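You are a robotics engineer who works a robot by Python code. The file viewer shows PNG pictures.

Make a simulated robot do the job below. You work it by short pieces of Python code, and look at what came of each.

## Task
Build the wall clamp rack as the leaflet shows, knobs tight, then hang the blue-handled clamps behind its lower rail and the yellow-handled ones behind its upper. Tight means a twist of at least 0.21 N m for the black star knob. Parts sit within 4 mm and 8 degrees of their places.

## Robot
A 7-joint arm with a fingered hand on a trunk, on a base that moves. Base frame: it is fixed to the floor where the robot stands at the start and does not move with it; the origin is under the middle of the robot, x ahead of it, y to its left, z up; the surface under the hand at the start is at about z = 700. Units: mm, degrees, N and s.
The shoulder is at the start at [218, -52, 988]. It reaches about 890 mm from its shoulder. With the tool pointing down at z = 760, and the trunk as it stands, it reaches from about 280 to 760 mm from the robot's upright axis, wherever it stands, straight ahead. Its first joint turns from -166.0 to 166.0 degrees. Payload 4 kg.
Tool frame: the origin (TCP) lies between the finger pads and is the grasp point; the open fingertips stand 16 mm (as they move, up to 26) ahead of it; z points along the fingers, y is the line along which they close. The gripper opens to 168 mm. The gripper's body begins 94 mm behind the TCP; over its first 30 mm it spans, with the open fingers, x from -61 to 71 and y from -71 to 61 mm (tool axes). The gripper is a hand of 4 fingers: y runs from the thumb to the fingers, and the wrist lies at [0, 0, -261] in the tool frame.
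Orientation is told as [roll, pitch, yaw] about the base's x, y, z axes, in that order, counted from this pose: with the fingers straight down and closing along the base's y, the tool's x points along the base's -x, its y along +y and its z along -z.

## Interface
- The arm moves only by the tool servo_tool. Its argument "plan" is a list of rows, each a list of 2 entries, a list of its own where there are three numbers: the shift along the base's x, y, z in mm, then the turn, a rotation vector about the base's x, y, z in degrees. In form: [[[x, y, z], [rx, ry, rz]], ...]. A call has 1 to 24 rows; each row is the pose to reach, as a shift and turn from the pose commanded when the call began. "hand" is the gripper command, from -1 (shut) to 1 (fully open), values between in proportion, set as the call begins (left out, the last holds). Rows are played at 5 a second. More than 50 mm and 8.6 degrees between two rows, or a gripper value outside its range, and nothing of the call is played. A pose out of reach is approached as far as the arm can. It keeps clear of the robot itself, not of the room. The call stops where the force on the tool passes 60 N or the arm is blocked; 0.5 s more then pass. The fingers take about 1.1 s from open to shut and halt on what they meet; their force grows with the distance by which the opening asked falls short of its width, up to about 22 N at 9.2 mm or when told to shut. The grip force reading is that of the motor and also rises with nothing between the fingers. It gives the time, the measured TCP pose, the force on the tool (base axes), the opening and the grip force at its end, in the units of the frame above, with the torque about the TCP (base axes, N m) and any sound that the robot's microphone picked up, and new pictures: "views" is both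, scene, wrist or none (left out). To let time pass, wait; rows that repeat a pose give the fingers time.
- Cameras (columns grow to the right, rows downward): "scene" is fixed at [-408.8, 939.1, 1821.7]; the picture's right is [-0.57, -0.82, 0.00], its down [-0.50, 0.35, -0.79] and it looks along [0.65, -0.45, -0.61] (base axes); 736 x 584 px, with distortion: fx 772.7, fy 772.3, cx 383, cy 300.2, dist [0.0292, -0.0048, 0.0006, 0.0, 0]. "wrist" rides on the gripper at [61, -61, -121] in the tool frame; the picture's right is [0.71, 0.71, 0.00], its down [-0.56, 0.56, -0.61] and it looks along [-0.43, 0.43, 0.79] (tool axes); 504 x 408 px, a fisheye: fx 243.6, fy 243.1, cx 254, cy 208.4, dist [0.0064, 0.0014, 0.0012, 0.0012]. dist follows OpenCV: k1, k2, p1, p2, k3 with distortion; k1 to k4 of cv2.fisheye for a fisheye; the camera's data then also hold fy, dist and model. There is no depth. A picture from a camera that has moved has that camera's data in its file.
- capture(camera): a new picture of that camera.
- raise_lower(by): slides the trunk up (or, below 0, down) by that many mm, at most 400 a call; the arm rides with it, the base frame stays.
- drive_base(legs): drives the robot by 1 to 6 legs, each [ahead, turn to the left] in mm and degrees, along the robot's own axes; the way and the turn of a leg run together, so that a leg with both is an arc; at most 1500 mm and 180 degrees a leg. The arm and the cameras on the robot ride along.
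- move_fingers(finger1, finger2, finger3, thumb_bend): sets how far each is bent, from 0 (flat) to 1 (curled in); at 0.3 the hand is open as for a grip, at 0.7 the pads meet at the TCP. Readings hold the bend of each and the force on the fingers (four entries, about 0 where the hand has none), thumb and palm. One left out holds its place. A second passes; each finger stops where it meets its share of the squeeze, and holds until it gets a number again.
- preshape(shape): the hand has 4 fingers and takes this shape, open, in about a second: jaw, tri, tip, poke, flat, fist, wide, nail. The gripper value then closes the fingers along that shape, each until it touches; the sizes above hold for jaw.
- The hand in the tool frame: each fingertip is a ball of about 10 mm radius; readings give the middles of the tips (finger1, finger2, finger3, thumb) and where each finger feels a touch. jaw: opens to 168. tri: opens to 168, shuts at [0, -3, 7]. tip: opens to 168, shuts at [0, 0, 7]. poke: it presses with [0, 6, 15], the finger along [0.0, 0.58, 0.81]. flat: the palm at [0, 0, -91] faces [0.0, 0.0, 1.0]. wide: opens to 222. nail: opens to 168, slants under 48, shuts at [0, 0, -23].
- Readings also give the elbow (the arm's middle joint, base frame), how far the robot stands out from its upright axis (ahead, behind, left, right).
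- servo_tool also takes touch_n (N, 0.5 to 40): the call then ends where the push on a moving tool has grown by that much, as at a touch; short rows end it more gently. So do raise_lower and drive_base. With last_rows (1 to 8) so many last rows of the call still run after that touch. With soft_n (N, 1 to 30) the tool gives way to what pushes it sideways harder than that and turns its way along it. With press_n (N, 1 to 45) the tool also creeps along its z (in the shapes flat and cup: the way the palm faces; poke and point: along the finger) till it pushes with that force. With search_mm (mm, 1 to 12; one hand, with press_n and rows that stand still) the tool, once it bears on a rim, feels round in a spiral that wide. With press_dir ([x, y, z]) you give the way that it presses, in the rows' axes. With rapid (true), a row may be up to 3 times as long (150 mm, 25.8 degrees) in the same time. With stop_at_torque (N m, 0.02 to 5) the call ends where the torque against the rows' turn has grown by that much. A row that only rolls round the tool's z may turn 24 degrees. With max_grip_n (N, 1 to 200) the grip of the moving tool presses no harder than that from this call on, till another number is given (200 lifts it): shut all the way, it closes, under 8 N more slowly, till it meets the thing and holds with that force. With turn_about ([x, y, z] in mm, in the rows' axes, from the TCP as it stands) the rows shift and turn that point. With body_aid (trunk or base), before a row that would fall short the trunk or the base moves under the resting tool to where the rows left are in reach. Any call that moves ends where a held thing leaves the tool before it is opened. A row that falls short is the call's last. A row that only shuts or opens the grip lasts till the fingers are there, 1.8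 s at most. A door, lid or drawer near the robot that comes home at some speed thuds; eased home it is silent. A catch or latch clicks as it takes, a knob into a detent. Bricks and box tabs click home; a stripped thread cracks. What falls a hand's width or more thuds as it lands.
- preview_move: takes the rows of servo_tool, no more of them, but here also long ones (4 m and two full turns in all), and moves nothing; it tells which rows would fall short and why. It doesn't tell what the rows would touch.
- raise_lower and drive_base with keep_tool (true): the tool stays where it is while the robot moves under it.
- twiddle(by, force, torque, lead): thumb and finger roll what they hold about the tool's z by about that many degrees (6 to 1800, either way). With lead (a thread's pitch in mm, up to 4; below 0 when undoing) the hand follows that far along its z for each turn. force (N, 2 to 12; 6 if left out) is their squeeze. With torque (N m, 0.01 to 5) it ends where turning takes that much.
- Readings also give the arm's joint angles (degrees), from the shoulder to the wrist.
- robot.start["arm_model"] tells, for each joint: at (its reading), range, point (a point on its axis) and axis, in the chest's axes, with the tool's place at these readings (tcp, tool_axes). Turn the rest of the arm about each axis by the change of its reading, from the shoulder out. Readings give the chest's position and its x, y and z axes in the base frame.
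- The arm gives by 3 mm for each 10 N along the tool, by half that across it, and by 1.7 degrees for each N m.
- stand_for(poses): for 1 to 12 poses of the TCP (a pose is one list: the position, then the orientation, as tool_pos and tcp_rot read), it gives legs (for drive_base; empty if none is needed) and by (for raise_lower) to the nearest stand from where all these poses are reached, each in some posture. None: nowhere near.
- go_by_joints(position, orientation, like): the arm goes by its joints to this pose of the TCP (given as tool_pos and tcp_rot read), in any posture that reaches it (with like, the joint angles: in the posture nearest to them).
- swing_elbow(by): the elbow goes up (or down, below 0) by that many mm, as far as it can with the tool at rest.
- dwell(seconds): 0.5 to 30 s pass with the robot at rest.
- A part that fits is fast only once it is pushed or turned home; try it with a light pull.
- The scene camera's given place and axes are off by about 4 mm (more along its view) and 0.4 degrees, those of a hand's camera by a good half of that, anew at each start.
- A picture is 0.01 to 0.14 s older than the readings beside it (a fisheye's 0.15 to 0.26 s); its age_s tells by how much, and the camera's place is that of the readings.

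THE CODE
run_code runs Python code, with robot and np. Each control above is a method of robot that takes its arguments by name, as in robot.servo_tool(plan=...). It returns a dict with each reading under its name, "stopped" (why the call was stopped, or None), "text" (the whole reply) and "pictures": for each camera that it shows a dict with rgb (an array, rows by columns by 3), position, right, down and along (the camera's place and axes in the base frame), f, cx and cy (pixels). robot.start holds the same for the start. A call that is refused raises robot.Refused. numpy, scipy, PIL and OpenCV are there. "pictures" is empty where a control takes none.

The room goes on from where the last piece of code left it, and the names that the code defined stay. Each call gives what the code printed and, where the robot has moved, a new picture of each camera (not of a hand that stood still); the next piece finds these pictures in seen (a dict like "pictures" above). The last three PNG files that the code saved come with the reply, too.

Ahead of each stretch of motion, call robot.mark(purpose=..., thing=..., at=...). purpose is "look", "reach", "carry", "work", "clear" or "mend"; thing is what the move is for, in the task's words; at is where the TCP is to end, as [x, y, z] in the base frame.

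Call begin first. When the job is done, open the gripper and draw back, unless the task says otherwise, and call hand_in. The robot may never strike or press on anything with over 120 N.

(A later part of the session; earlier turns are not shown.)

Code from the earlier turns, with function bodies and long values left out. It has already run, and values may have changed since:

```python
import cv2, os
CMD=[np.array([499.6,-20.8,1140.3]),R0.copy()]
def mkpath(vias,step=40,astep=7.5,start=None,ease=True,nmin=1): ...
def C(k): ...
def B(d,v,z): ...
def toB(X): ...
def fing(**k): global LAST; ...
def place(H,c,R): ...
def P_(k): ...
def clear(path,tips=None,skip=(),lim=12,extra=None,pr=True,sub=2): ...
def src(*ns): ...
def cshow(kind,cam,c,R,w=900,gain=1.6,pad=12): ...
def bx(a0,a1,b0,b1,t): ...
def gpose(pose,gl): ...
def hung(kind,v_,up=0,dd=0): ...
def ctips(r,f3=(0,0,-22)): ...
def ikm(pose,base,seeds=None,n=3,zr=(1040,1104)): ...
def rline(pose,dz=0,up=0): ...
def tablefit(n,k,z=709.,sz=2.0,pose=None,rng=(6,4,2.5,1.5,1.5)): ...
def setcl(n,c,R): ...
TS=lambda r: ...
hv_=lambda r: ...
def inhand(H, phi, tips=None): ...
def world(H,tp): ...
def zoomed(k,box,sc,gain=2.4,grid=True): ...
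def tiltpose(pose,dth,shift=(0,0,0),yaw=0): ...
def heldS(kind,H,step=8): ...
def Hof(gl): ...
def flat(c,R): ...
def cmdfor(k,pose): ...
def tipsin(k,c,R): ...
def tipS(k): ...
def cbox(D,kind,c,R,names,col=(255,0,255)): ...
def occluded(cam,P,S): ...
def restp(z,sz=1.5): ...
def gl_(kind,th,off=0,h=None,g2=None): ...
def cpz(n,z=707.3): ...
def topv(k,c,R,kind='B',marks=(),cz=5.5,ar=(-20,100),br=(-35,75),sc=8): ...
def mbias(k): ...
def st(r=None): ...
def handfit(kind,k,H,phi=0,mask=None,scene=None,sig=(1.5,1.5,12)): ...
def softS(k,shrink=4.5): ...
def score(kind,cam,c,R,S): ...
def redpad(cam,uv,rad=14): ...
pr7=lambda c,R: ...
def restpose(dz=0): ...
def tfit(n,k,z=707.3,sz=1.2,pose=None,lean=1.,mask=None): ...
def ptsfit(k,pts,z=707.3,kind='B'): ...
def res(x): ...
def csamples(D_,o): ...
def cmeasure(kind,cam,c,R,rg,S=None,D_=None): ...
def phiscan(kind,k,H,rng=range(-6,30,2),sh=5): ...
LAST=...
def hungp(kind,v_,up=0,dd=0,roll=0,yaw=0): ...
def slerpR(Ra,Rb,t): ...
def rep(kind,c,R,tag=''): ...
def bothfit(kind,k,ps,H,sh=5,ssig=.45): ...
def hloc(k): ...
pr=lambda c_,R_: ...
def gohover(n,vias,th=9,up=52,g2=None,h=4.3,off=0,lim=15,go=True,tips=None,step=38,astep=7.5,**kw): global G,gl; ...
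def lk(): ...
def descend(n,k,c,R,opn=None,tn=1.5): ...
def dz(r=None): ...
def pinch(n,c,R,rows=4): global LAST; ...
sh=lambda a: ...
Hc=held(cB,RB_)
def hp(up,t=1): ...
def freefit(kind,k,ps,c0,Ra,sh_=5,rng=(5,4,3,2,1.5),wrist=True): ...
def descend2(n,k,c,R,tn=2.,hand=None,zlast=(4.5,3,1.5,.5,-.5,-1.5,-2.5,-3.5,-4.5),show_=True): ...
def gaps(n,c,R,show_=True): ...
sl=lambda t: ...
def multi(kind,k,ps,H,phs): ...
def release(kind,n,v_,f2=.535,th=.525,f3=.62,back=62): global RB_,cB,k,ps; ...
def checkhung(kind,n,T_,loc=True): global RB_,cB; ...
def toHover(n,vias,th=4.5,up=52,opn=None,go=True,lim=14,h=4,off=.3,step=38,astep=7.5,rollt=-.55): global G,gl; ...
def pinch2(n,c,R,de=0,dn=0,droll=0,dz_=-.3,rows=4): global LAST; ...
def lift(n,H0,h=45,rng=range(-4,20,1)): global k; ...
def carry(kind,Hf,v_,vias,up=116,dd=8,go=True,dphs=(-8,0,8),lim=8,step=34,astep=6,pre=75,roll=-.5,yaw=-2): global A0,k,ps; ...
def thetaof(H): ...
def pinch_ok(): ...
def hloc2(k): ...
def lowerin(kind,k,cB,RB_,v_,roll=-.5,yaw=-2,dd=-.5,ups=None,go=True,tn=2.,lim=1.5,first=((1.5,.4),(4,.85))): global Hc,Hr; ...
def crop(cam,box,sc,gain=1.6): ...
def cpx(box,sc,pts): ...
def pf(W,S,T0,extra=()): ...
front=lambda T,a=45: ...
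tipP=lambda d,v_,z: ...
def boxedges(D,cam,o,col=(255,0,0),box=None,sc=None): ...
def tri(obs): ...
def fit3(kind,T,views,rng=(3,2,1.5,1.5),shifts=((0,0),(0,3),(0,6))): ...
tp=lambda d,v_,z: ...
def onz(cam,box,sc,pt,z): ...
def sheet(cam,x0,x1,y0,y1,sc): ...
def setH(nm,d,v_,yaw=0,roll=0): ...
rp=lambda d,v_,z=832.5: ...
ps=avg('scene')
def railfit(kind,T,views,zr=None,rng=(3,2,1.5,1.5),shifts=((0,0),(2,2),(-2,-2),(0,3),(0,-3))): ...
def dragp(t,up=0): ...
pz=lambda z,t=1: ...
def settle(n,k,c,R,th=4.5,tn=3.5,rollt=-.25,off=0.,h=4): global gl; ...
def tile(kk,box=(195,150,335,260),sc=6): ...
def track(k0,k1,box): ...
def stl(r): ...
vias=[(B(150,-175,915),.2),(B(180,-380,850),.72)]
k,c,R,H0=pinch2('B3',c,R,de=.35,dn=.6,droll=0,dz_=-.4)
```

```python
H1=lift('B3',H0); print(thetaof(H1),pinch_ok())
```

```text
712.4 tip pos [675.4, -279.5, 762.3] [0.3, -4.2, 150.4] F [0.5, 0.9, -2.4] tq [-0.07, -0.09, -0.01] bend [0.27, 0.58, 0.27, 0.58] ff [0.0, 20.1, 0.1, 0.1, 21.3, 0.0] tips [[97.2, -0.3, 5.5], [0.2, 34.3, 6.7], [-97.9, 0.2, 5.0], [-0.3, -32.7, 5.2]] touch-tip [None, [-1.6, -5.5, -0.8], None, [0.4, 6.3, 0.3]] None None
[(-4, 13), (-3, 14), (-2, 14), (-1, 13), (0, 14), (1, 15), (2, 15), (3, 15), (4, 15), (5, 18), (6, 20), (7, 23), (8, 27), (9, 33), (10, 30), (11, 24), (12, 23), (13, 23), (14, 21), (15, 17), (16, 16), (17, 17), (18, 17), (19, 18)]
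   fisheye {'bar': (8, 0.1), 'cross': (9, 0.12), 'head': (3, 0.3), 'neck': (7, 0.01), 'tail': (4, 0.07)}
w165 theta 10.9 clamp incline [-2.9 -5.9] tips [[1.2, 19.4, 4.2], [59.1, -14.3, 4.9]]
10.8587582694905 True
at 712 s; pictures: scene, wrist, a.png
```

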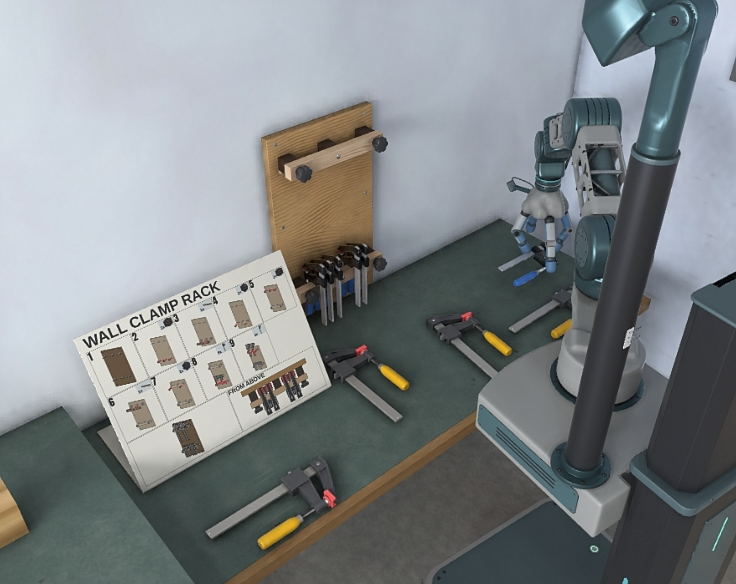

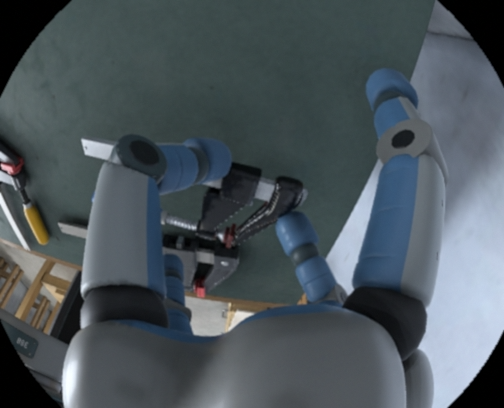

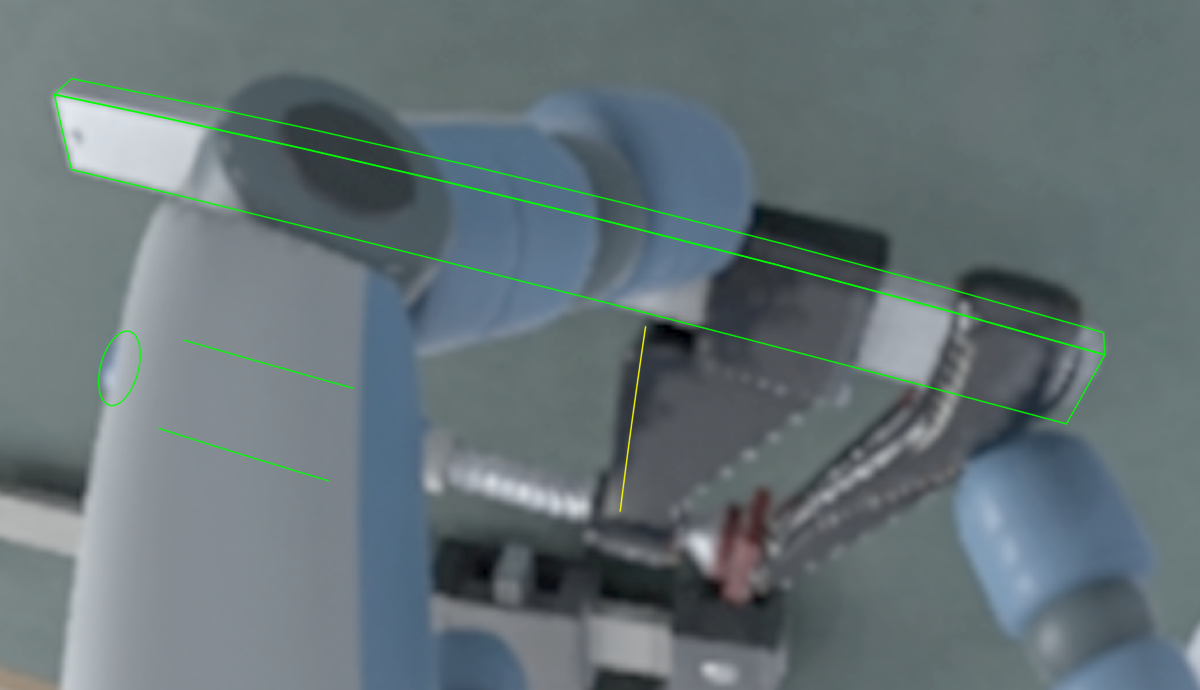

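```python
tipsB=np.array([[123.3, 0.0, -12.6], [0.2, 33.4, 6.4], [-24.6, -0.3, 7.5], [0.0, -34.1, 6.5]])
for ph in (22,25,28,31,34):
    Hx=inhand(H0,ph)
    P=[place(Hx,*hungp('B',-67.6,up,-.5,-.5,-3.5)) for up in (40,20,10,0,-2)]
    print(ph,round(thetaof(Hx),1),{a:b[:2] for a,b in clear(P,tipsB,lim=12,pr=False).items()})
```

```text
22 24.4 {'B4bar': (10.6, 'f4t'), 'B4fj': (6.1, 'f4t'), 'B4col': (6.1, 'f4t'), 'NLR': (6.7, 'f4d'), 'B4fj2': (6.7, 'f2t'), 'RL': (6.9, 'f3d')}
25 27.4 {'B4bar': (10.5, 'f4t'), 'B4fj': (6.1, 'f4t'), 'B4col': (6.2, 'f4t'), 'NLR': (7.2, 'f4d'), 'B4fj2': (6.7, 'f2t'), 'RL': (8.2, 'f3d')}
28 30.4 {'B4bar': (10.5, 'f4t'), 'B4fj': (6.1, 'f4t'), 'B4col': (6.2, 'f4t'), 'NLR': (7.5, 'f4d'), 'B4fj2': (6.7, 'f2t'), 'RL': (9.1, 'f3d')}
31 33.4 {'B4bar': (10.6, 'f4t'), 'B4fj': (6.1, 'f4t'), 'B4col': (6.2, 'f4t'), 'NLR': (7.7, 'f4d'), 'B4fj2': (6.7, 'f2t'), 'RL': (9.7, 'f3d')}
34 36.4 {'B4bar': (10.6, 'f4t'), 'B4fj': (6.2, 'f4t'), 'B4col': (6.2, 'f4t'), 'NLR': (8.0, 'f4d'), 'B4fj2': (6.7, 'f2t'), 'RL': (10.3, 'f3d')}
at 712 s; pictures: none, as the robot has not moved
```

```python
for i in range(3):
    fing(finger1=0.06,finger3=0.63); st()
    if LAST['bend'][2]>=0.615 or min(LAST['finger forces'][1],LAST['finger forces'][4])<16: break
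k=lk(); ph=phiscan('B',k,H0,range(10,34,1)); print(ph,thetaof(inhand(H0,ph)))
cv2.imwrite('a.png',cshow('B',C(k),*world(inhand(H0,ph),P_(k)),1200,1.7).im[...,::-1])
```

```text
clock=713.5; stopped=None; contact_force=[1.0, 0.6, -2.4]; grip_width=112.5; bend=[0.07, 0.58, 0.41, 0.58]; finger forces=[0.0, 19.7, 0.1, 0.0, 21.0, 0.1]; fingertips=[[121.6, -0.1, -10.6], [0.2, 34.3, 6.7], [-68.1, -0.4, 14.3], [0.4, -33.1, 6.3]]
713.5 fingers pos [675.5, -279.5, 762.1] [0.3, -4.2, 150.5] F [0.14, 0.06, -1.68] tq [-0.05, -0.05, 0.01] bend [0.07, 0.58, 0.41, 0.58] ff [0.0, 19.7, 0.1, 0.0, 21.0, 0.1] tips [[121.6, -0.1, -10.6], [0.2, 34.3, 6.7], [-68.1, -0.4, 14.3], [0.4, -33.1, 6.3]] touch-tip [None, [-0.7, -6.5, -0.6], None, [0.0, 5.8, -0.5]] None None
clock=714.4; stopped=None; contact_force=[1.0, 0.7, -1.1]; grip_width=113.1; bend=[0.06, 0.58, 0.52, 0.58]; finger forces=[0.0, 19.6, 1.3, 0.0, 23.1, 0.0]; fingertips=[[123.5, 0.3, -12.2], [0.2, 34.3, 6.7], [-43.7, -0.5, 14.4], [0.4, -33.1, 6.3]]
714.4 fingers pos [675.5, -279.5, 762.1] [0.3, -4.2, 150.5] F [-0.04, -0.24, -1.99] tq [-0.08, -0.05, -0.02] bend [0.06, 0.58, 0.52, 0.58] ff [0.0, 19.6, 1.3, 0.0, 23.1, 0.0] tips [[123.5, 0.3, -12.2], [0.2, 34.3, 6.7], [-43.7, -0.5, 14.4], [0.4, -33.1, 6.3]] touch-tip [None, [-1.4, -6.5, -1.1], [2.4, 1.2, 7.6], [0.1, 6.4, 1.5]] None None
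clock=715.3; stopped=None; contact_force=[0.4, 0.0, -1.6]; grip_width=113.1; bend=[0.06, 0.58, 0.55, 0.58]; finger forces=[0.0, 19.5, 1.6, 0.0, 23.9, 0.0]; fingertips=[[123.5, 0.3, -12.2], [0.2, 34.3, 6.7], [-37.3, -0.7, 13.4], [0.4, -33.1, 6.3]]
715.3 fingers pos [675.5, -279.5, 762.1] [0.3, -4.2, 150.5] F [-0.19, -0.22, -1.78] tq [-0.09, -0.04, -0.01] bend [0.06, 0.58, 0.55, 0.58] ff [0.0, 19.5, 1.6, 0.0, 23.9, 0.0] tips [[123.5, 0.3, -12.2], [0.2, 34.3, 6.7], [-37.3, -0.7, 13.4], [0.4, -33.1, 6.3]] touch-tip [None, [-1.3, -6.1, 1.0], [0.9, -2.0, 8.6], [-1.7, 5.7, 1.9]] None None
[(10, 18), (11, 19), (12, 19), (13, 20), (14, 20), (15, 20), (16, 22), (17, 25), (18, 26), (19, 31), (20, 32), (21, 24), (22, 25), (23, 26), (24, 22), (25, 21), (26, 20), (27, 17), (28, 18), (29, 17), (30, 15), (31, 16), (32, 16), (33, 14)]
20 22.385688069771835
at 715 s; pictures: scene, wrist, a.png
```

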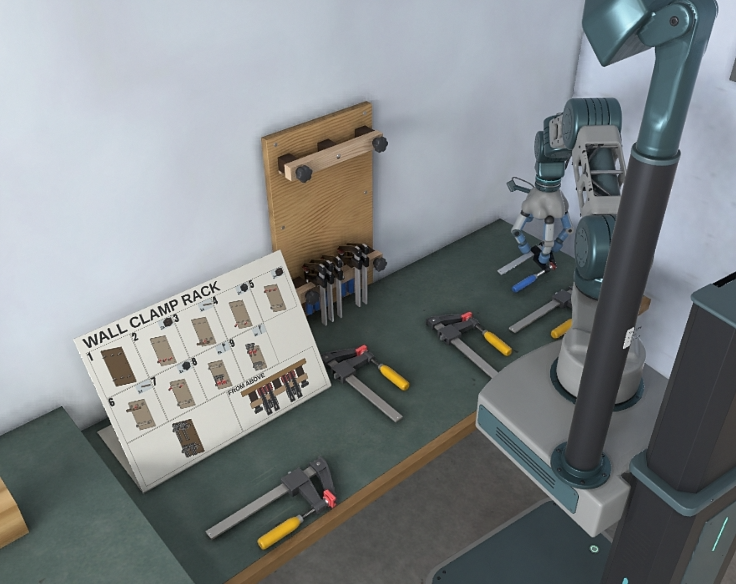

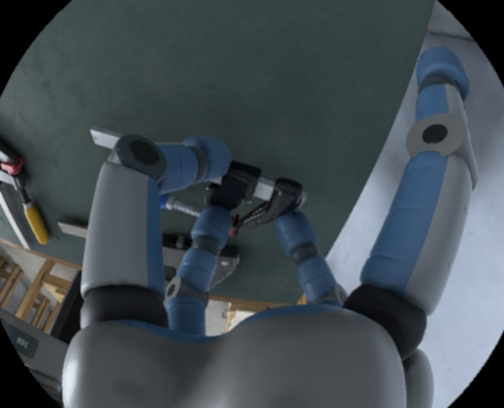

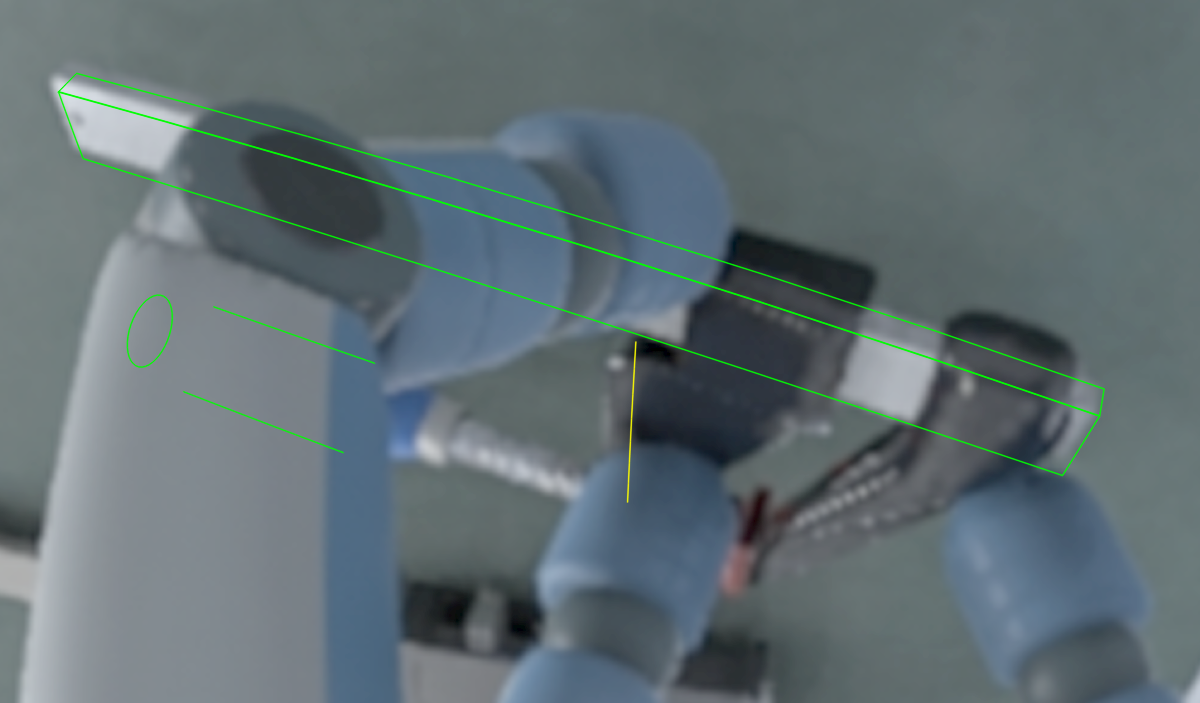

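```python
fing(finger3=0.625); st()
k=lk(); ph=phiscan('B',k,H0,range(14,34,1)); print(ph,thetaof(inhand(H0,ph)))
```

```text
clock=716.2; stopped=None; contact_force=[0.0, -0.3, -1.1]; grip_width=113.1; bend=[0.06, 0.58, 0.55, 0.58]; finger forces=[0.0, 19.6, 0.9, 0.0, 22.8, 0.0]; fingertips=[[123.5, 0.3, -12.2], [0.2, 34.3, 6.7], [-37.6, -0.7, 11.7], [0.4, -33.1, 6.3]]
716.2 fingers pos [675.5, -279.5, 762.1] [0.3, -4.2, 150.4] F [-0.29, -0.03, -1.75] tq [-0.05, -0.03, -0.02] bend [0.06, 0.58, 0.55, 0.58] ff [0.0, 19.6, 0.9, 0.0, 22.8, 0.0] tips [[123.5, 0.3, -12.2], [0.2, 34.3, 6.7], [-37.6, -0.7, 11.7], [0.4, -33.1, 6.3]] touch-tip [None, [-0.7, -6.0, 0.1], [-0.4, -1.4, 10.4], [-0.5, 5.0, 2.0]] None None
[(14, 19), (15, 21), (16, 23), (17, 26), (18, 30), (19, 34), (20, 27), (21, 23), (22, 26), (23, 23), (24, 22), (25, 20), (26, 20), (27, 17), (28, 18), (29, 18), (30, 15), (31, 16), (32, 16), (33, 14)]
19 21.386089578018478
at 716 s; pictures: scene, wrist
```

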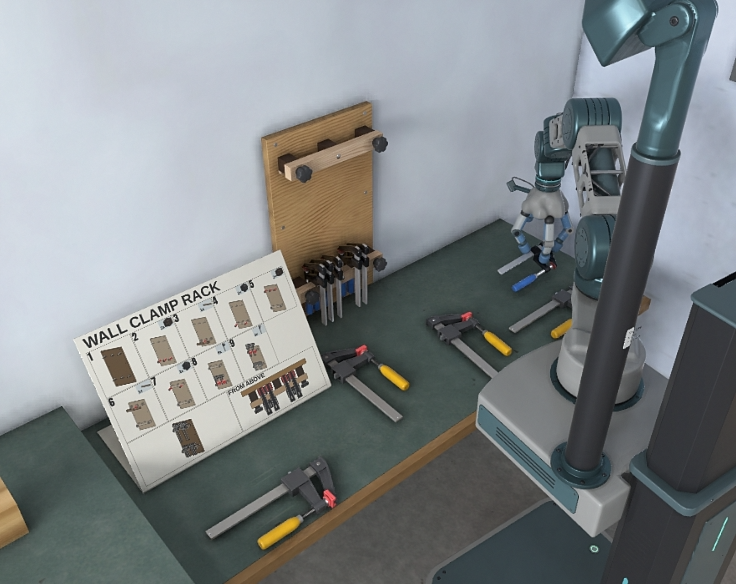

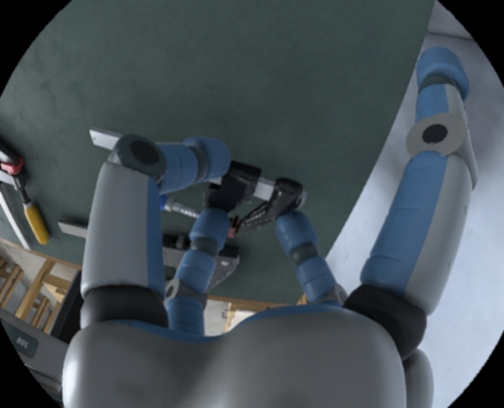

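```python
for ph in (19,21):
    Hx=inhand(H0,ph)
    P=[place(Hx,*hungp('B',-67.6,up,-.5,-.5,-3.5)) for up in (40,20,10,0,-2)]
    print(ph,round(thetaof(Hx),1),{a:b[:2] for a,b in clear(P,None,lim=12,pr=False).items()})
print(tipsin(k,*world(inhand(H0,19),P_(k))))
```

```text
19 21.4 {'B4bar': (10.8, 'f4t'), 'B4fj': (6.4, 'f4t'), 'B4col': (6.5, 'f4t'), 'S2': (2.9, 'f3d'), 'RL': (1.2, 'f3d'), 'NLR': (6.3, 'f4d'), 'B4fj2': (6.8, 'f2t'), 'studLR': (11.5, 'f3d')}
21 23.4 {'B4bar': (10.9, 'f4t'), 'B4fj': (6.4, 'f4t'), 'B4col': (6.5, 'f4t'), 'S2': (3.5, 'f3d'), 'RL': (1.6, 'f3d'), 'NLR': (6.8, 'f4d'), 'B4fj2': (6.8, 'f2t'), 'studLR': (12.0, 'f3d')}
[[ -34.3 -100.8  -24. ]
 [   1.3   20.4    3.7]
 [  50.7   33.3   12.5]
 [  58.4  -15.5    3.3]]
at 716 s; pictures: none, as the robot has not moved
```

```python
fing(finger3=0.655); st()
k=lk(); ph=phiscan('B',k,H0,range(14,34,1)); print(ph,thetaof(inhand(H0,ph)))
```

```text
clock=717.1; stopped=None; contact_force=[-0.4, 0.3, -2.3]; grip_width=113.1; bend=[0.06, 0.58, 0.58, 0.58]; finger forces=[0.0, 19.6, 1.5, 0.0, 23.9, 0.0]; fingertips=[[123.5, 0.3, -12.2], [0.2, 34.3, 6.7], [-34.1, -0.6, 11.8], [0.4, -33.1, 6.3]]
717.1 fingers pos [675.5, -279.5, 762.1] [0.3, -4.2, 150.5] F [0.11, -0.06, -2.35] tq [-0.05, -0.04, -0.03] bend [0.06, 0.58, 0.58, 0.58] ff [0.0, 19.6, 1.5, 0.0, 23.9, 0.0] tips [[123.5, 0.3, -12.2], [0.2, 34.3, 6.7], [-34.1, -0.6, 11.8], [0.4, -33.1, 6.3]] touch-tip [None, [-1.0, -5.8, 0.6], [-1.3, -2.7, 10.2], [-1.7, 4.3, 1.8]] None None
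[(14, 21), (15, 19), (16, 21), (17, 23), (18, 25), (19, 28), (20, 32), (21, 27), (22, 23), (23, 27), (24, 24), (25, 21), (26, 20), (27, 17), (28, 16), (29, 16), (30, 18), (31, 15), (32, 16), (33, 17)]
20 22.385688069771835
at 717 s; pictures: scene, wrist
```

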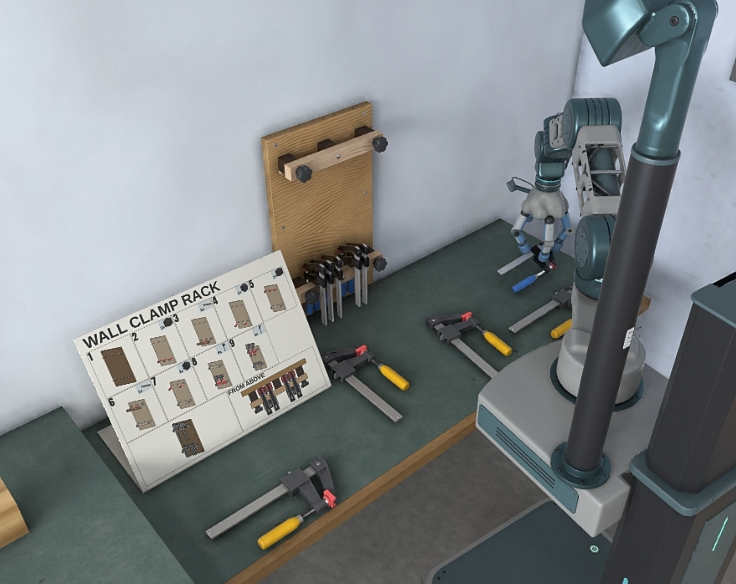

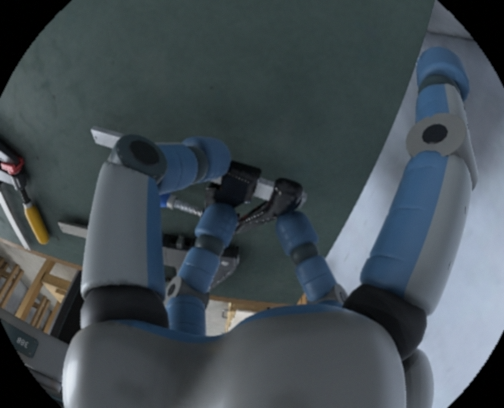

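```python
Hf=inhand(H0,23)
vias=[(('+',-4,6,55),.05),(B(185,-330,900),.45),(B(170,-160,975),.88)]
path=carry('B',Hf,-77,vias,go=False,dphs=(-4,0,6),step=40,astep=7.6)
print([toB(p_[0]).round(0).tolist() for p_ in path])
```

```text
27 rows 170
clear {'NLR': (18.1, 'held', np.float64(21.5)), 'B4fj': (19.8, 'held', np.float64(21.5)), 'RL': (18.1, 'held', np.float64(22.5)), 'B4fj2': (18.8, 'held', 22), 'B4col': (20.8, 'held', np.float64(21.5)), 'S2': (17.8, 'held', 24), 'B4pad': (17.2, 'held', 24), 'B4arm': (20.8, 'held', np.float64(22.5)), 'board': (11.7, 'held', 24), 'B4boss': (21.9, 'held', 24)}
clear {'B4bar': (17.1, 'held', np.float64(21.5)), 'B4fj': (13.0, 'held', np.float64(21.5)), 'B4fj2': (11.7, 'held', 22), 'B4col': (13.3, 'held', np.float64(21.5)), 'RL': (18.1, 'held', np.float64(22.5)), 'NLR': (20.6, 'held', np.float64(21.5)), 'B4arm': (13.1, 'held', 23), 'S2': (17.8, 'held', 23), 'B4pad': (9.4, 'held', 24), 'B4boss': (15.1, 'held', 24), 'board': (11.9, 'held', 24)}
clear {'B4bar': (5.7, 'held', np.float64(21.5)), 'B4fj': (2.3, 'held', np.float64(21.5)), 'B4col': (1.6, 'held', np.float64(21.5)), 'B5fj': (21.2, 'held', 21), 'B5col': (20.5, 'held', 21), 'B4fj2': (0.2, 'held', 23), 'B4arm': (2.4, 'held', 23), 'RL': (18.5, 'held', np.float64(22.5)), 'B4pad': (-2.3, 'held', 23), 'B4boss': (7.3, 'held', 24), 'board': (12.2, 'held', 24), 'S2': (21.6, 'held', 23), 'B5pad': (20.9, 'held', 23), 'B4screw': (19.4, 'held', 24)}
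every row is in reach
[[203.0, -493.0, 782.0], [205.0, -487.0, 818.0], [204.0, -479.0, 834.0], [202.0, -466.0, 846.0], [200.0, -450.0, 857.0], [198.0, -432.0, 865.0], [195.0, -412.0, 872.0], [192.0, -391.0, 879.0], [190.0, -370.0, 885.0], [187.0, -350.0, 892.0], [185.0, -331.0, 899.0], [183.0, -314.0, 908.0], [182.0, -298.0, 916.0], [180.0, -282.0, 925.0], [179.0, -266.0, 933.0], [178.0, -250.0, 941.0], [177.0, -234.0, 949.0], [176.0, -217.0, 956.0], [174.0, -198.0, 963.0], [172.0, -178.0, 970.0], [170.0, -156.0, 976.0], [165.0, -125.0, 983.0], [158.0, -94.0, 988.0], [138.0, -82.0, 989.0], [99.0, -83.0, 988.0], [79.0, -85.0, 987.0], [79.0, -85.0, 987.0]]
at 717 s; pictures: scene, wrist
```

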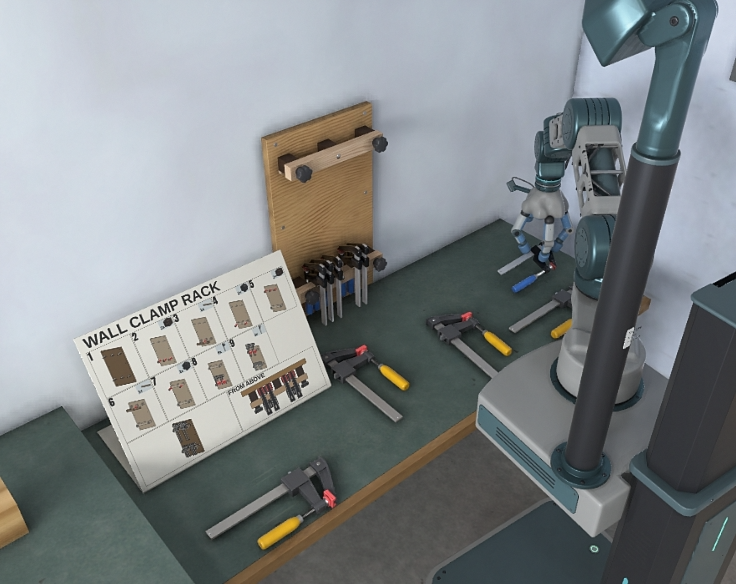

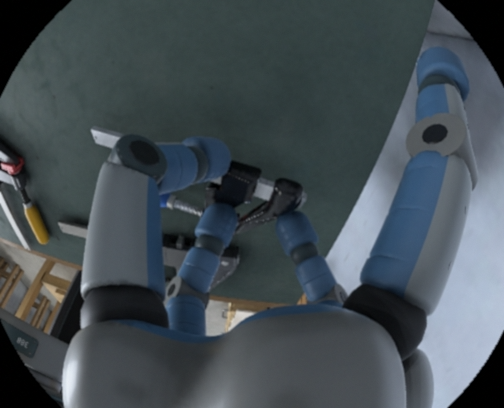

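```python
carry('B',Hf,-81,vias,dphs=(-4,0,6),step=38,astep=7.4,lim=1)
hloc2(k)
ph=phiscan('B',k,H0,range(14,38,1)); print(ph)
cB,RB_=multi('B',k,ps,H0,(ph-3,ph-1.5,ph,ph+1.5))
```

```text
28 rows 170
clear {'NLR': (17.6, 'held', np.float64(22.5)), 'RL': (18.1, 'held', np.float64(23.5)), 'S2': (17.8, 'held', 25), 'board': (11.7, 'held', 25), 'B4pad': (21.2, 'held', 25)}
clear {'NLR': (19.4, 'held', np.float64(22.5)), 'B4bar': (21.4, 'held', np.float64(22.5)), 'B4fj': (17.2, 'held', np.float64(22.5)), 'B4fj2': (15.7, 'held', np.float64(23.5)), 'B4col': (17.3, 'held', np.float64(22.5)), 'RL': (18.1, 'held', np.float64(23.5)), 'B4arm': (17.0, 'held', 24), 'S2': (17.7, 'held', 25), 'B4pad': (13.3, 'held', 24), 'board': (11.9, 'held', 25), 'B4boss': (18.5, 'held', 25)}
clear {'B4bar': (10.1, 'held', 22), 'B4fj': (6.4, 'held', np.float64(22.5)), 'B4col': (5.6, 'held', np.float64(22.5)), 'B4fj2': (4.2, 'held', 25), 'B4arm': (6.0, 'held', 25), 'RL': (18.5, 'held', np.float64(23.5)), 'B4pad': (1.7, 'held', 25), 'B4boss': (9.6, 'held', 24), 'board': (12.2, 'held', 25), 'S2': (20.0, 'held', 25), 'B4screw': (21.3, 'held', 24)}
every row is in reach
723.3 fingers pos [751.5, 137.3, 986.8] [75.2, 28.4, -24.6] F [0.1, 0.0, -2.2] tq [0.0, 0.03, 0.0] bend [0.06, 0.58, 0.59, 0.58] ff [0.0, 18.9, 1.2, 0.1, 21.9, 0.0] tips [[123.5, 0.3, -12.2], [0.3, 33.8, 5.9], [-30.7, 0.2, 12.9], [0.4, -33.1, 6.3]] touch-tip [None, [-1.3, -5.7, 1.7], [0.0, -2.8, 8.2], [-0.3, 6.3, -0.1]] None None
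[57.6, -40.4, 52.1, 87.6, -79.9, 8.1, -21.1]
hole [131.39  94.21] [133.2  111.04]
local [-13.56   6.38  -5.2    0.01   0.36   0.41] [-0.14 -0.78]
rejected
[(14, 13), (15, 12), (16, 13), (17, 12), (18, 11), (19, 11), (20, 16), (21, 21), (22, 17), (23, 18), (24, 21), (25, 23), (26, 21), (27, 19), (28, 16), (29, 13), (30, 12), (31, 12), (32, 14), (33, 17), (34, 16), (35, 16), (36, 17), (37, 17)]
25
   fisheye {'bar': (15, 0.22), 'cross': (7, 0.22), 'neck': (6, 0.94), 'tail': (5, 0.07)}
   radial {'bar': (23, 0.08), 'cross': (4, 0.83), 'handle': (18, 0.21), 'head': (2, 0.17), 'neck': (10, 0.18), 'tail': (5, 0.77)}
both bar@rail [ 80.8 -80.6 951.1] handle end [ 24.1 -85.  851. ] pad [ 23.7 -83.2 975.5] rot about u,v,z [-0.82  0.15 -3.  ]
22 theta 24.2 score 34.4 65.7 [[1.0, 21.9, 4.1], [46.0, 30.8, 10.2], [58.0, -13.1, 3.3]]
   fisheye {'bar': (15, 0.22), 'cross': (7, 0.27), 'neck': (6, 0.91), 'tail': (5, 0.1)}
   radial {'bar': (22, 0.1), 'cross': (4, 0.88), 'handle': (18, 0.21), 'head': (3, 0.12), 'neck': (10, 0.15), 'tail': (5, 0.69)}
both bar@rail [ 80.8 -80.6 951.1] handle end [ 24.1 -84.9 851. ] pad [ 23.7 -83.1 975.5] rot about u,v,z [-0.83  0.17 -2.9 ]
23.5 theta 24.3 score 34.4 65.5 [[1.0, 21.9, 4.1], [46.0, 30.8, 10.3], [58.0, -13.1, 3.3]]
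   fisheye {'bar': (14, 0.13), 'cross': (8, 0.27), 'neck': (5, 1.14), 'tail': (5, 0.05)}
   radial {'bar': (22, 0.06), 'cross': (4, 0.8), 'handle': (18, 0.21), 'head': (3, 0.2), 'neck': (10, 0.14), 'tail': (5, 0.76)}
both bar@rail [ 80.6 -80.7 951.1] handle end [ 24.4 -84.6 850.7] pad [ 23.4 -83.  975.2] rot about u,v,z [-0.76  0.44 -2.62]
25 theta 24.5 score 34.9 65.5 [[0.9, 21.4, 4.0], [45.8, 30.5, 10.3], [58.1, -13.3, 3.1]]
   fisheye {'bar': (14, 0.04), 'cross': (7, 0.36), 'neck': (6, 0.65)}
   radial {'bar': (28, 0.27), 'cross': (3, 0.8), 'handle': (15, 0.22), 'head': (2, 0.3), 'neck': (10, 0.33), 'tail': (1, 0.91)}
both bar@rail [ 80.3 -80.2 951.1] handle end [ 22.3 -84.9 851.7] pad [ 23.7 -84.9 976.2] rot about u,v,z [ 0.04 -0.66 -4.71]
26.5 theta 23.2 score 26.8 64.8 [[1.2, 22.4, 2.8], [46.2, 30.9, 9.4], [57.7, -13.4, 4.0]]
BEST bar@rail [ 80.6 -80.7 951.1] handle end [ 24.4 -84.6 850.7] pad [ 23.4 -83.  975.2] rot about u,v,z [-0.76  0.44 -2.62]
at 723 s; pictures: scene, wrist, a.png, b.png
```

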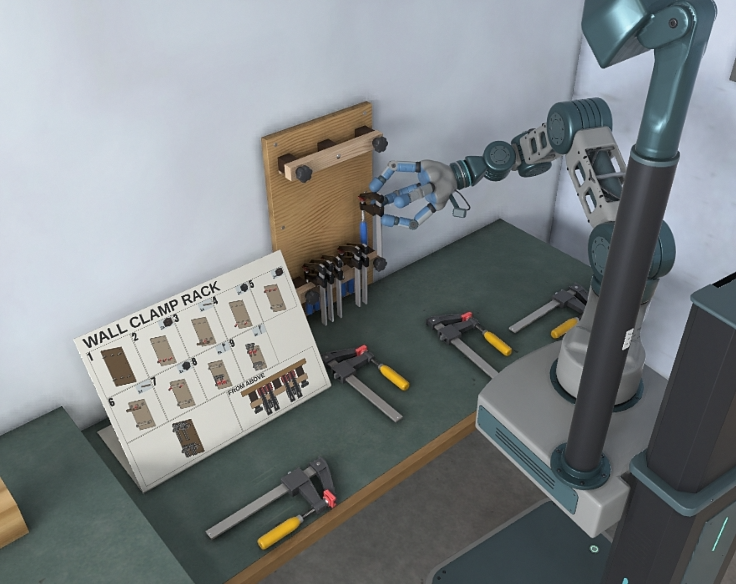

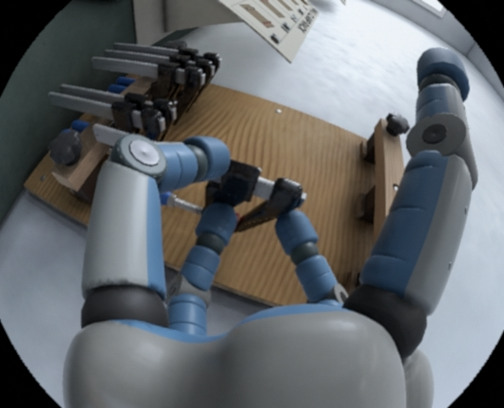

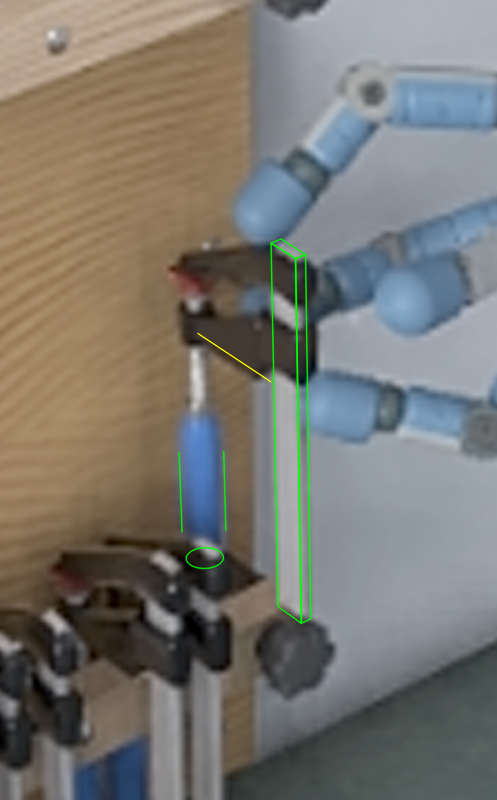

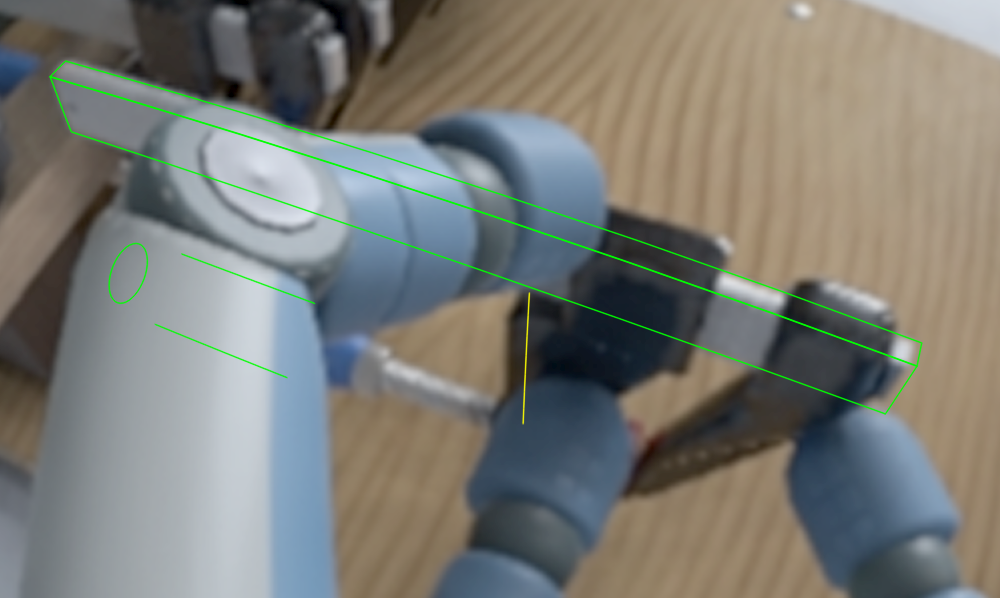

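```python
for v_,yw in((-68.8,-2.5),(-69.3,-2.5),(-68.5,-1.5)):
    rep('B',*hungp('B',v_,0,-.5,-.3,yw),'goal')
    path=lowerin('B',k,cB,RB_,v_,roll=-.3,yaw=yw,dd=-.5,go=False,first=((1,.35),(2,.7),(3.5,.95)))
```

```text
goal bar@rail [ 70.5 -67.5 835.5] handle end [ 13.4 -70.5 735.5] pad [ 13.4 -69.9 860. ] rot about u,v,z [-0.3   0.01 -2.5 ]
22 up0 115.7 {'B4pad': (0.0, 'held', 14.0), 'board': (3.3, 'held', 3.0), 'B4fj2': (2.8, 'held', 14.0), 'B4arm': (5.7, 'held', 16.0), 'B4boss': (1.9, 'held', 10.0), 'S2': (1.4, 'held', 7.5), 'B4screw': (4.7, 'held', 10.0), 'NLR': (5.5, 'f4d', 16.0), 'B4handle': (0.2, 'held', 13.5), 'B4fj': (7.6, 'held', 16.0), 'B4col': (7.8, 'held', 16.0), 'RL': (2.2, 'held', 16.0)}
hand only {'B4fj': (8.1, 'f4t'), 'B4col': (8.1, 'f4t'), 'NLR': (3.3, 'f4d'), 'RL': (2.8, 'f3d'), 'B4fj2': (8.0, 'f2t'), 'S2': (6.0, 'f3d')}
every row is in reach
goal bar@rail [ 70.5 -68.  835.5] handle end [ 13.4 -71.  735.5] pad [ 13.4 -70.4 860. ] rot about u,v,z [-0.3   0.01 -2.5 ]
22 up0 115.7 {'board': (3.3, 'held', 3.0), 'B4pad': (0.5, 'held', 14.0), 'B4fj2': (3.3, 'held', 14.0), 'B4arm': (6.1, 'held', 16.0), 'B4boss': (2.4, 'held', 10.0), 'S2': (0.9, 'held', 7.5), 'B4screw': (5.2, 'held', 10.0), 'NLR': (5.4, 'f4d', 16.0), 'B4handle': (0.7, 'held', 13.5), 'RL': (2.2, 'held', 16.0)}
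hand only {'B4fj': (8.6, 'f4t'), 'B4col': (8.6, 'f4t'), 'NLR': (3.1, 'f4d'), 'RL': (2.8, 'f3d'), 'S2': (6.0, 'f3d'), 'B4fj2': (8.4, 'f2t')}
every row is in reach
goal bar@rail [ 70.5 -67.7 835.5] handle end [ 13.4 -69.7 735.5] pad [ 13.4 -69.1 860. ] rot about u,v,z [-0.3  0.  -1.5]
22 up0 115.7 {'B4pad': (-0.8, 'held', 16.0), 'board': (3.4, 'held', 16.0), 'B4fj2': (2.0, 'held', 13.0), 'B4arm': (5.2, 'held', 16.0), 'B4boss': (1.1, 'held', 9.0), 'S2': (2.1, 'held', 5.0), 'B4screw': (4.0, 'held', 12.5), 'NLR': (5.1, 'f4d', 16.0), 'B4handle': (-0.5, 'held', 16.0), 'B4fj': (7.7, 'held', 14.0), 'B4col': (7.9, 'held', 14.0), 'RL': (2.2, 'held', 16.0)}
hand only {'B4fj': (8.5, 'f4t'), 'B4col': (8.6, 'f4t'), 'NLR': (2.8, 'f4d'), 'RL': (2.8, 'f3d'), 'B4fj2': (7.8, 'f2t'), 'S2': (5.8, 'f3d')}
every row is in reach
at 723 s; pictures: scene, wrist
```

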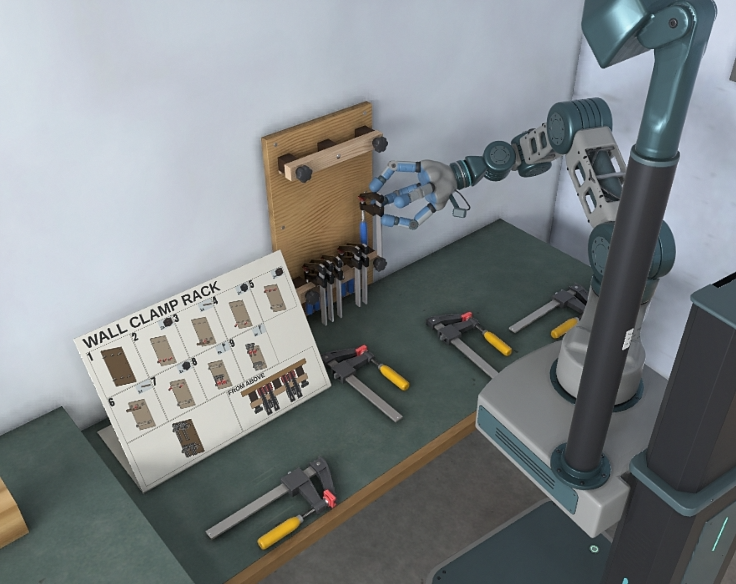

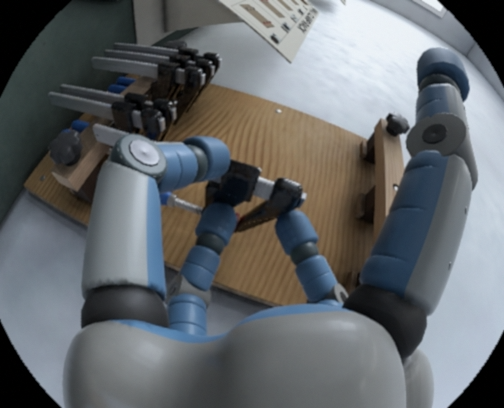

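```python
r=lowerin('B',k,cB,RB_,-69.0,roll=-.3,yaw=-2.5,dd=-.5,first=((1,.35),(2,.7),(3.5,.95)),lim=-.5)
rep('B',*world(Hc,tuple(CMD)),'now')
```

```text
22 up0 115.7 {'B4pad': (0.2, 'held', 14.0), 'board': (3.3, 'held', 3.0), 'B4fj2': (3.0, 'held', 14.0), 'B4arm': (5.9, 'held', 16.0), 'B4boss': (2.1, 'held', 10.0), 'S2': (1.2, 'held', 7.5), 'B4screw': (4.9, 'held', 10.0), 'NLR': (5.5, 'f4d', 16.0), 'B4handle': (0.4, 'held', 13.5), 'B4fj': (7.8, 'held', 16.0), 'RL': (2.2, 'held', 16.0), 'B4col': (8.0, 'held', 16.0)}
hand only {'B4fj': (8.3, 'f4t'), 'B4col': (8.3, 'f4t'), 'NLR': (3.2, 'f4d'), 'RL': (2.8, 'f3d'), 'S2': (6.0, 'f3d'), 'B4fj2': (8.2, 'f2t')}
every row is in reach
730.7 stopped in row 22: the force on the tool changed by as much as was asked; the commanded pose now lies on the row's line, as far along as the tool got F [-0.74 -0.32  0.6 ] tq -0.052 tcp [ 70.02 -76.96 867.2 ] fk [ 69.36 -75.94 866.61] [118.6  12.3  66. ] [52.9, -36.4, 72.2, 79.9, -78.6, 5.0, -33.9] [0.1, 20.2, 0.9, 0.0, 21.1, 0.0] None
730.7 fingers pos [759.1, 151.1, 867.2] [76.0, 27.9, -24.1] F [-0.7, -0.4, 0.6] tq [0.02, 0.05, 0.0] bend [0.06, 0.58, 0.59, 0.58] ff [0.1, 20.2, 0.9, 0.0, 21.1, 0.0] tips [[123.5, 0.3, -12.2], [0.3, 33.8, 5.9], [-30.7, 0.2, 12.9], [0.4, -33.1, 6.3]] touch-tip [None, [-0.4, -5.3, 1.9], [1.5, -1.2, 7.9], [-0.1, 6.1, 1.2]] stopped in row 22: the force on the tool changed by as much as was asked; the commanded pose now lies on the row's line, as far along as the tool got None
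now bar@rail [ 70.7 -68.1 831.3] handle end [ 12.8 -70.9 731.8] pad [ 13.8 -70.2 856.3] rot about u,v,z [-0.28 -0.48 -2.22]
at 731 s; pictures: scene, wrist
```

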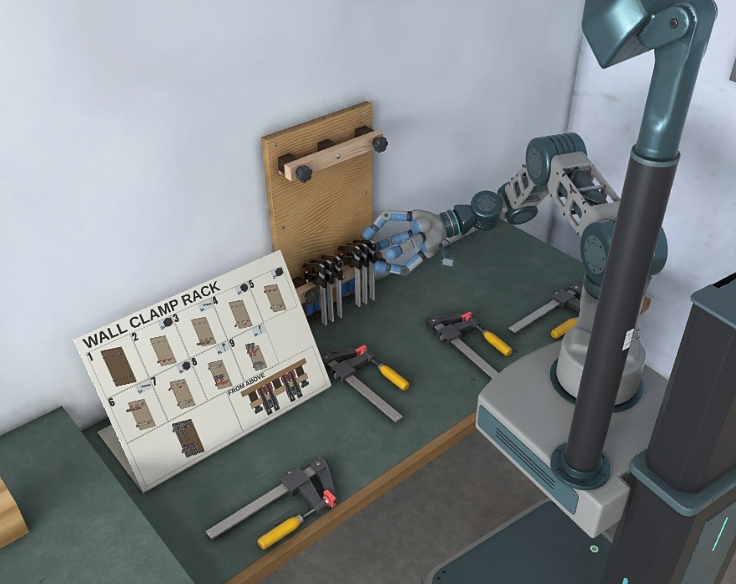

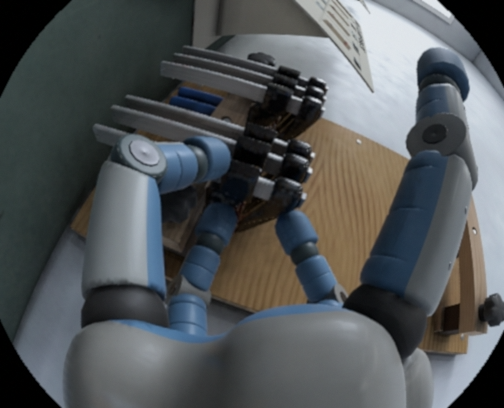

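```python
t0=np.array(LAST['fingertips'])
for dy in (0,4,6,9,13):
    t=t0.copy(); t[3,1]-=dy; t[1,1]+=12
    pth=[tuple(CMD)]+mkpath([rline(CMD,-22,4),rline(CMD,-62,14)],step=10)
    print(dy,clear(pth,t,lim=7,pr=False))
```

```text
0 {'S2': (7.0, 'f3d', 0), 'RL': (3.5, 'f3d', 0), 'NLR': (3.8, 'f4d', 0)}
4 {'S2': (7.0, 'f3d', 0), 'RL': (3.5, 'f3d', 0), 'NLR': (3.9, 'f4d', np.float64(0.5))}
6 {'S2': (7.0, 'f3d', 0), 'RL': (3.5, 'f3d', 0), 'NLR': (4.2, 'f4d', np.float64(0.5))}
9 {'S2': (7.0, 'f3d', 0), 'RL': (3.5, 'f3d', 0), 'NLR': (4.7, 'f4d', np.float64(0.5))}
13 {'S2': (7.0, 'f3d', 0), 'RL': (3.5, 'f3d', 0), 'NLR': (5.8, 'f4d', 1)}
at 731 s; pictures: none, as the robot has not moved
```

```python
T_=release('B','B3',-68,f3=.585)
checkhung('B','B3',T_,loc=False)
c_,R_=railfit('B',T_,[k,ps])
```

```text
clock=731.8; stopped=None; contact_force=[0.1, 0.0, -0.3]; grip_width=117.6; bend=[0.06, 0.53, 0.57, 0.52]; finger forces=[0.0, 0.1, 0.0, 0.0, 0.1, 0.1]; fingertips=[[123.5, 0.3, -12.2], [0.3, 46.4, 7.0], [-37.0, 0.0, 8.2], [0.3, -45.9, 5.5]]
731.8 fingers pos [759.1, 151.1, 867.0] [75.9, 27.9, -24.1] F [0.2, -0.12, 0.44] tq [0.01, 0.03, -0.03] bend [0.06, 0.53, 0.57, 0.52] ff [0.0, 0.1, 0.0, 0.0, 0.1, 0.1] tips [[123.5, 0.3, -12.2], [0.3, 46.4, 7.0], [-37.0, 0.0, 8.2], [0.3, -45.9, 5.5]] touch-tip [None, None, None, None] None None
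{'RL': (5.1, 'f3d', 0), 'NLR': (6.7, 'f4t', 0)}
733.2 fingers pos [740.1, 93.2, 895.2] [75.9, 27.9, -24.1] F [-0.1, 0.0, 0.4] tq [0.01, -0.02, 0.01] bend [0.06, 0.53, 0.58, 0.52] ff [0.1, 0.1, 0.1, 0.0, 0.0, 0.0] tips [[123.5, 0.3, -12.2], [0.3, 46.4, 7.0], [-35.0, -0.3, 6.7], [0.3, -45.9, 5.5]] touch-tip [None, None, None, None] None None
expected bar@rail [ 70.7 -68.1 831.3] handle end [ 12.8 -70.9 731.8] pad [ 13.8 -70.2 856.3] rot about u,v,z [-0.28 -0.48 -2.22]
   radial {'bar': (32, 0.09), 'cross': (7, 0.91), 'handle': (11, 0.15), 'head': (3, 0.41), 'neck': (5, 0.09), 'tail': (5, 1.0)}
   fisheye {'bar': (26, 0.1), 'cross': (8, 0.11), 'head': (3, 0.71), 'neck': (8, 0.64), 'tail': (5, 0.19)}
free bar@rail [ 71.  -67.7 831.5] handle end [ 13.6 -69.6 731.7] pad [ 14.  -69.4 856.2] rot about u,v,z [-0.08 -0.19 -1.81]
[43.4, 61.1] bar@rail [ 71.3 -68.  832.6] handle end [ 13.4 -69.5 733.1] pad [ 14.4 -69.4 857.6] rot about u,v,z [-0.06 -0.49 -1.41]
at 733 s; pictures: scene, wrist, a.png, b.png
```

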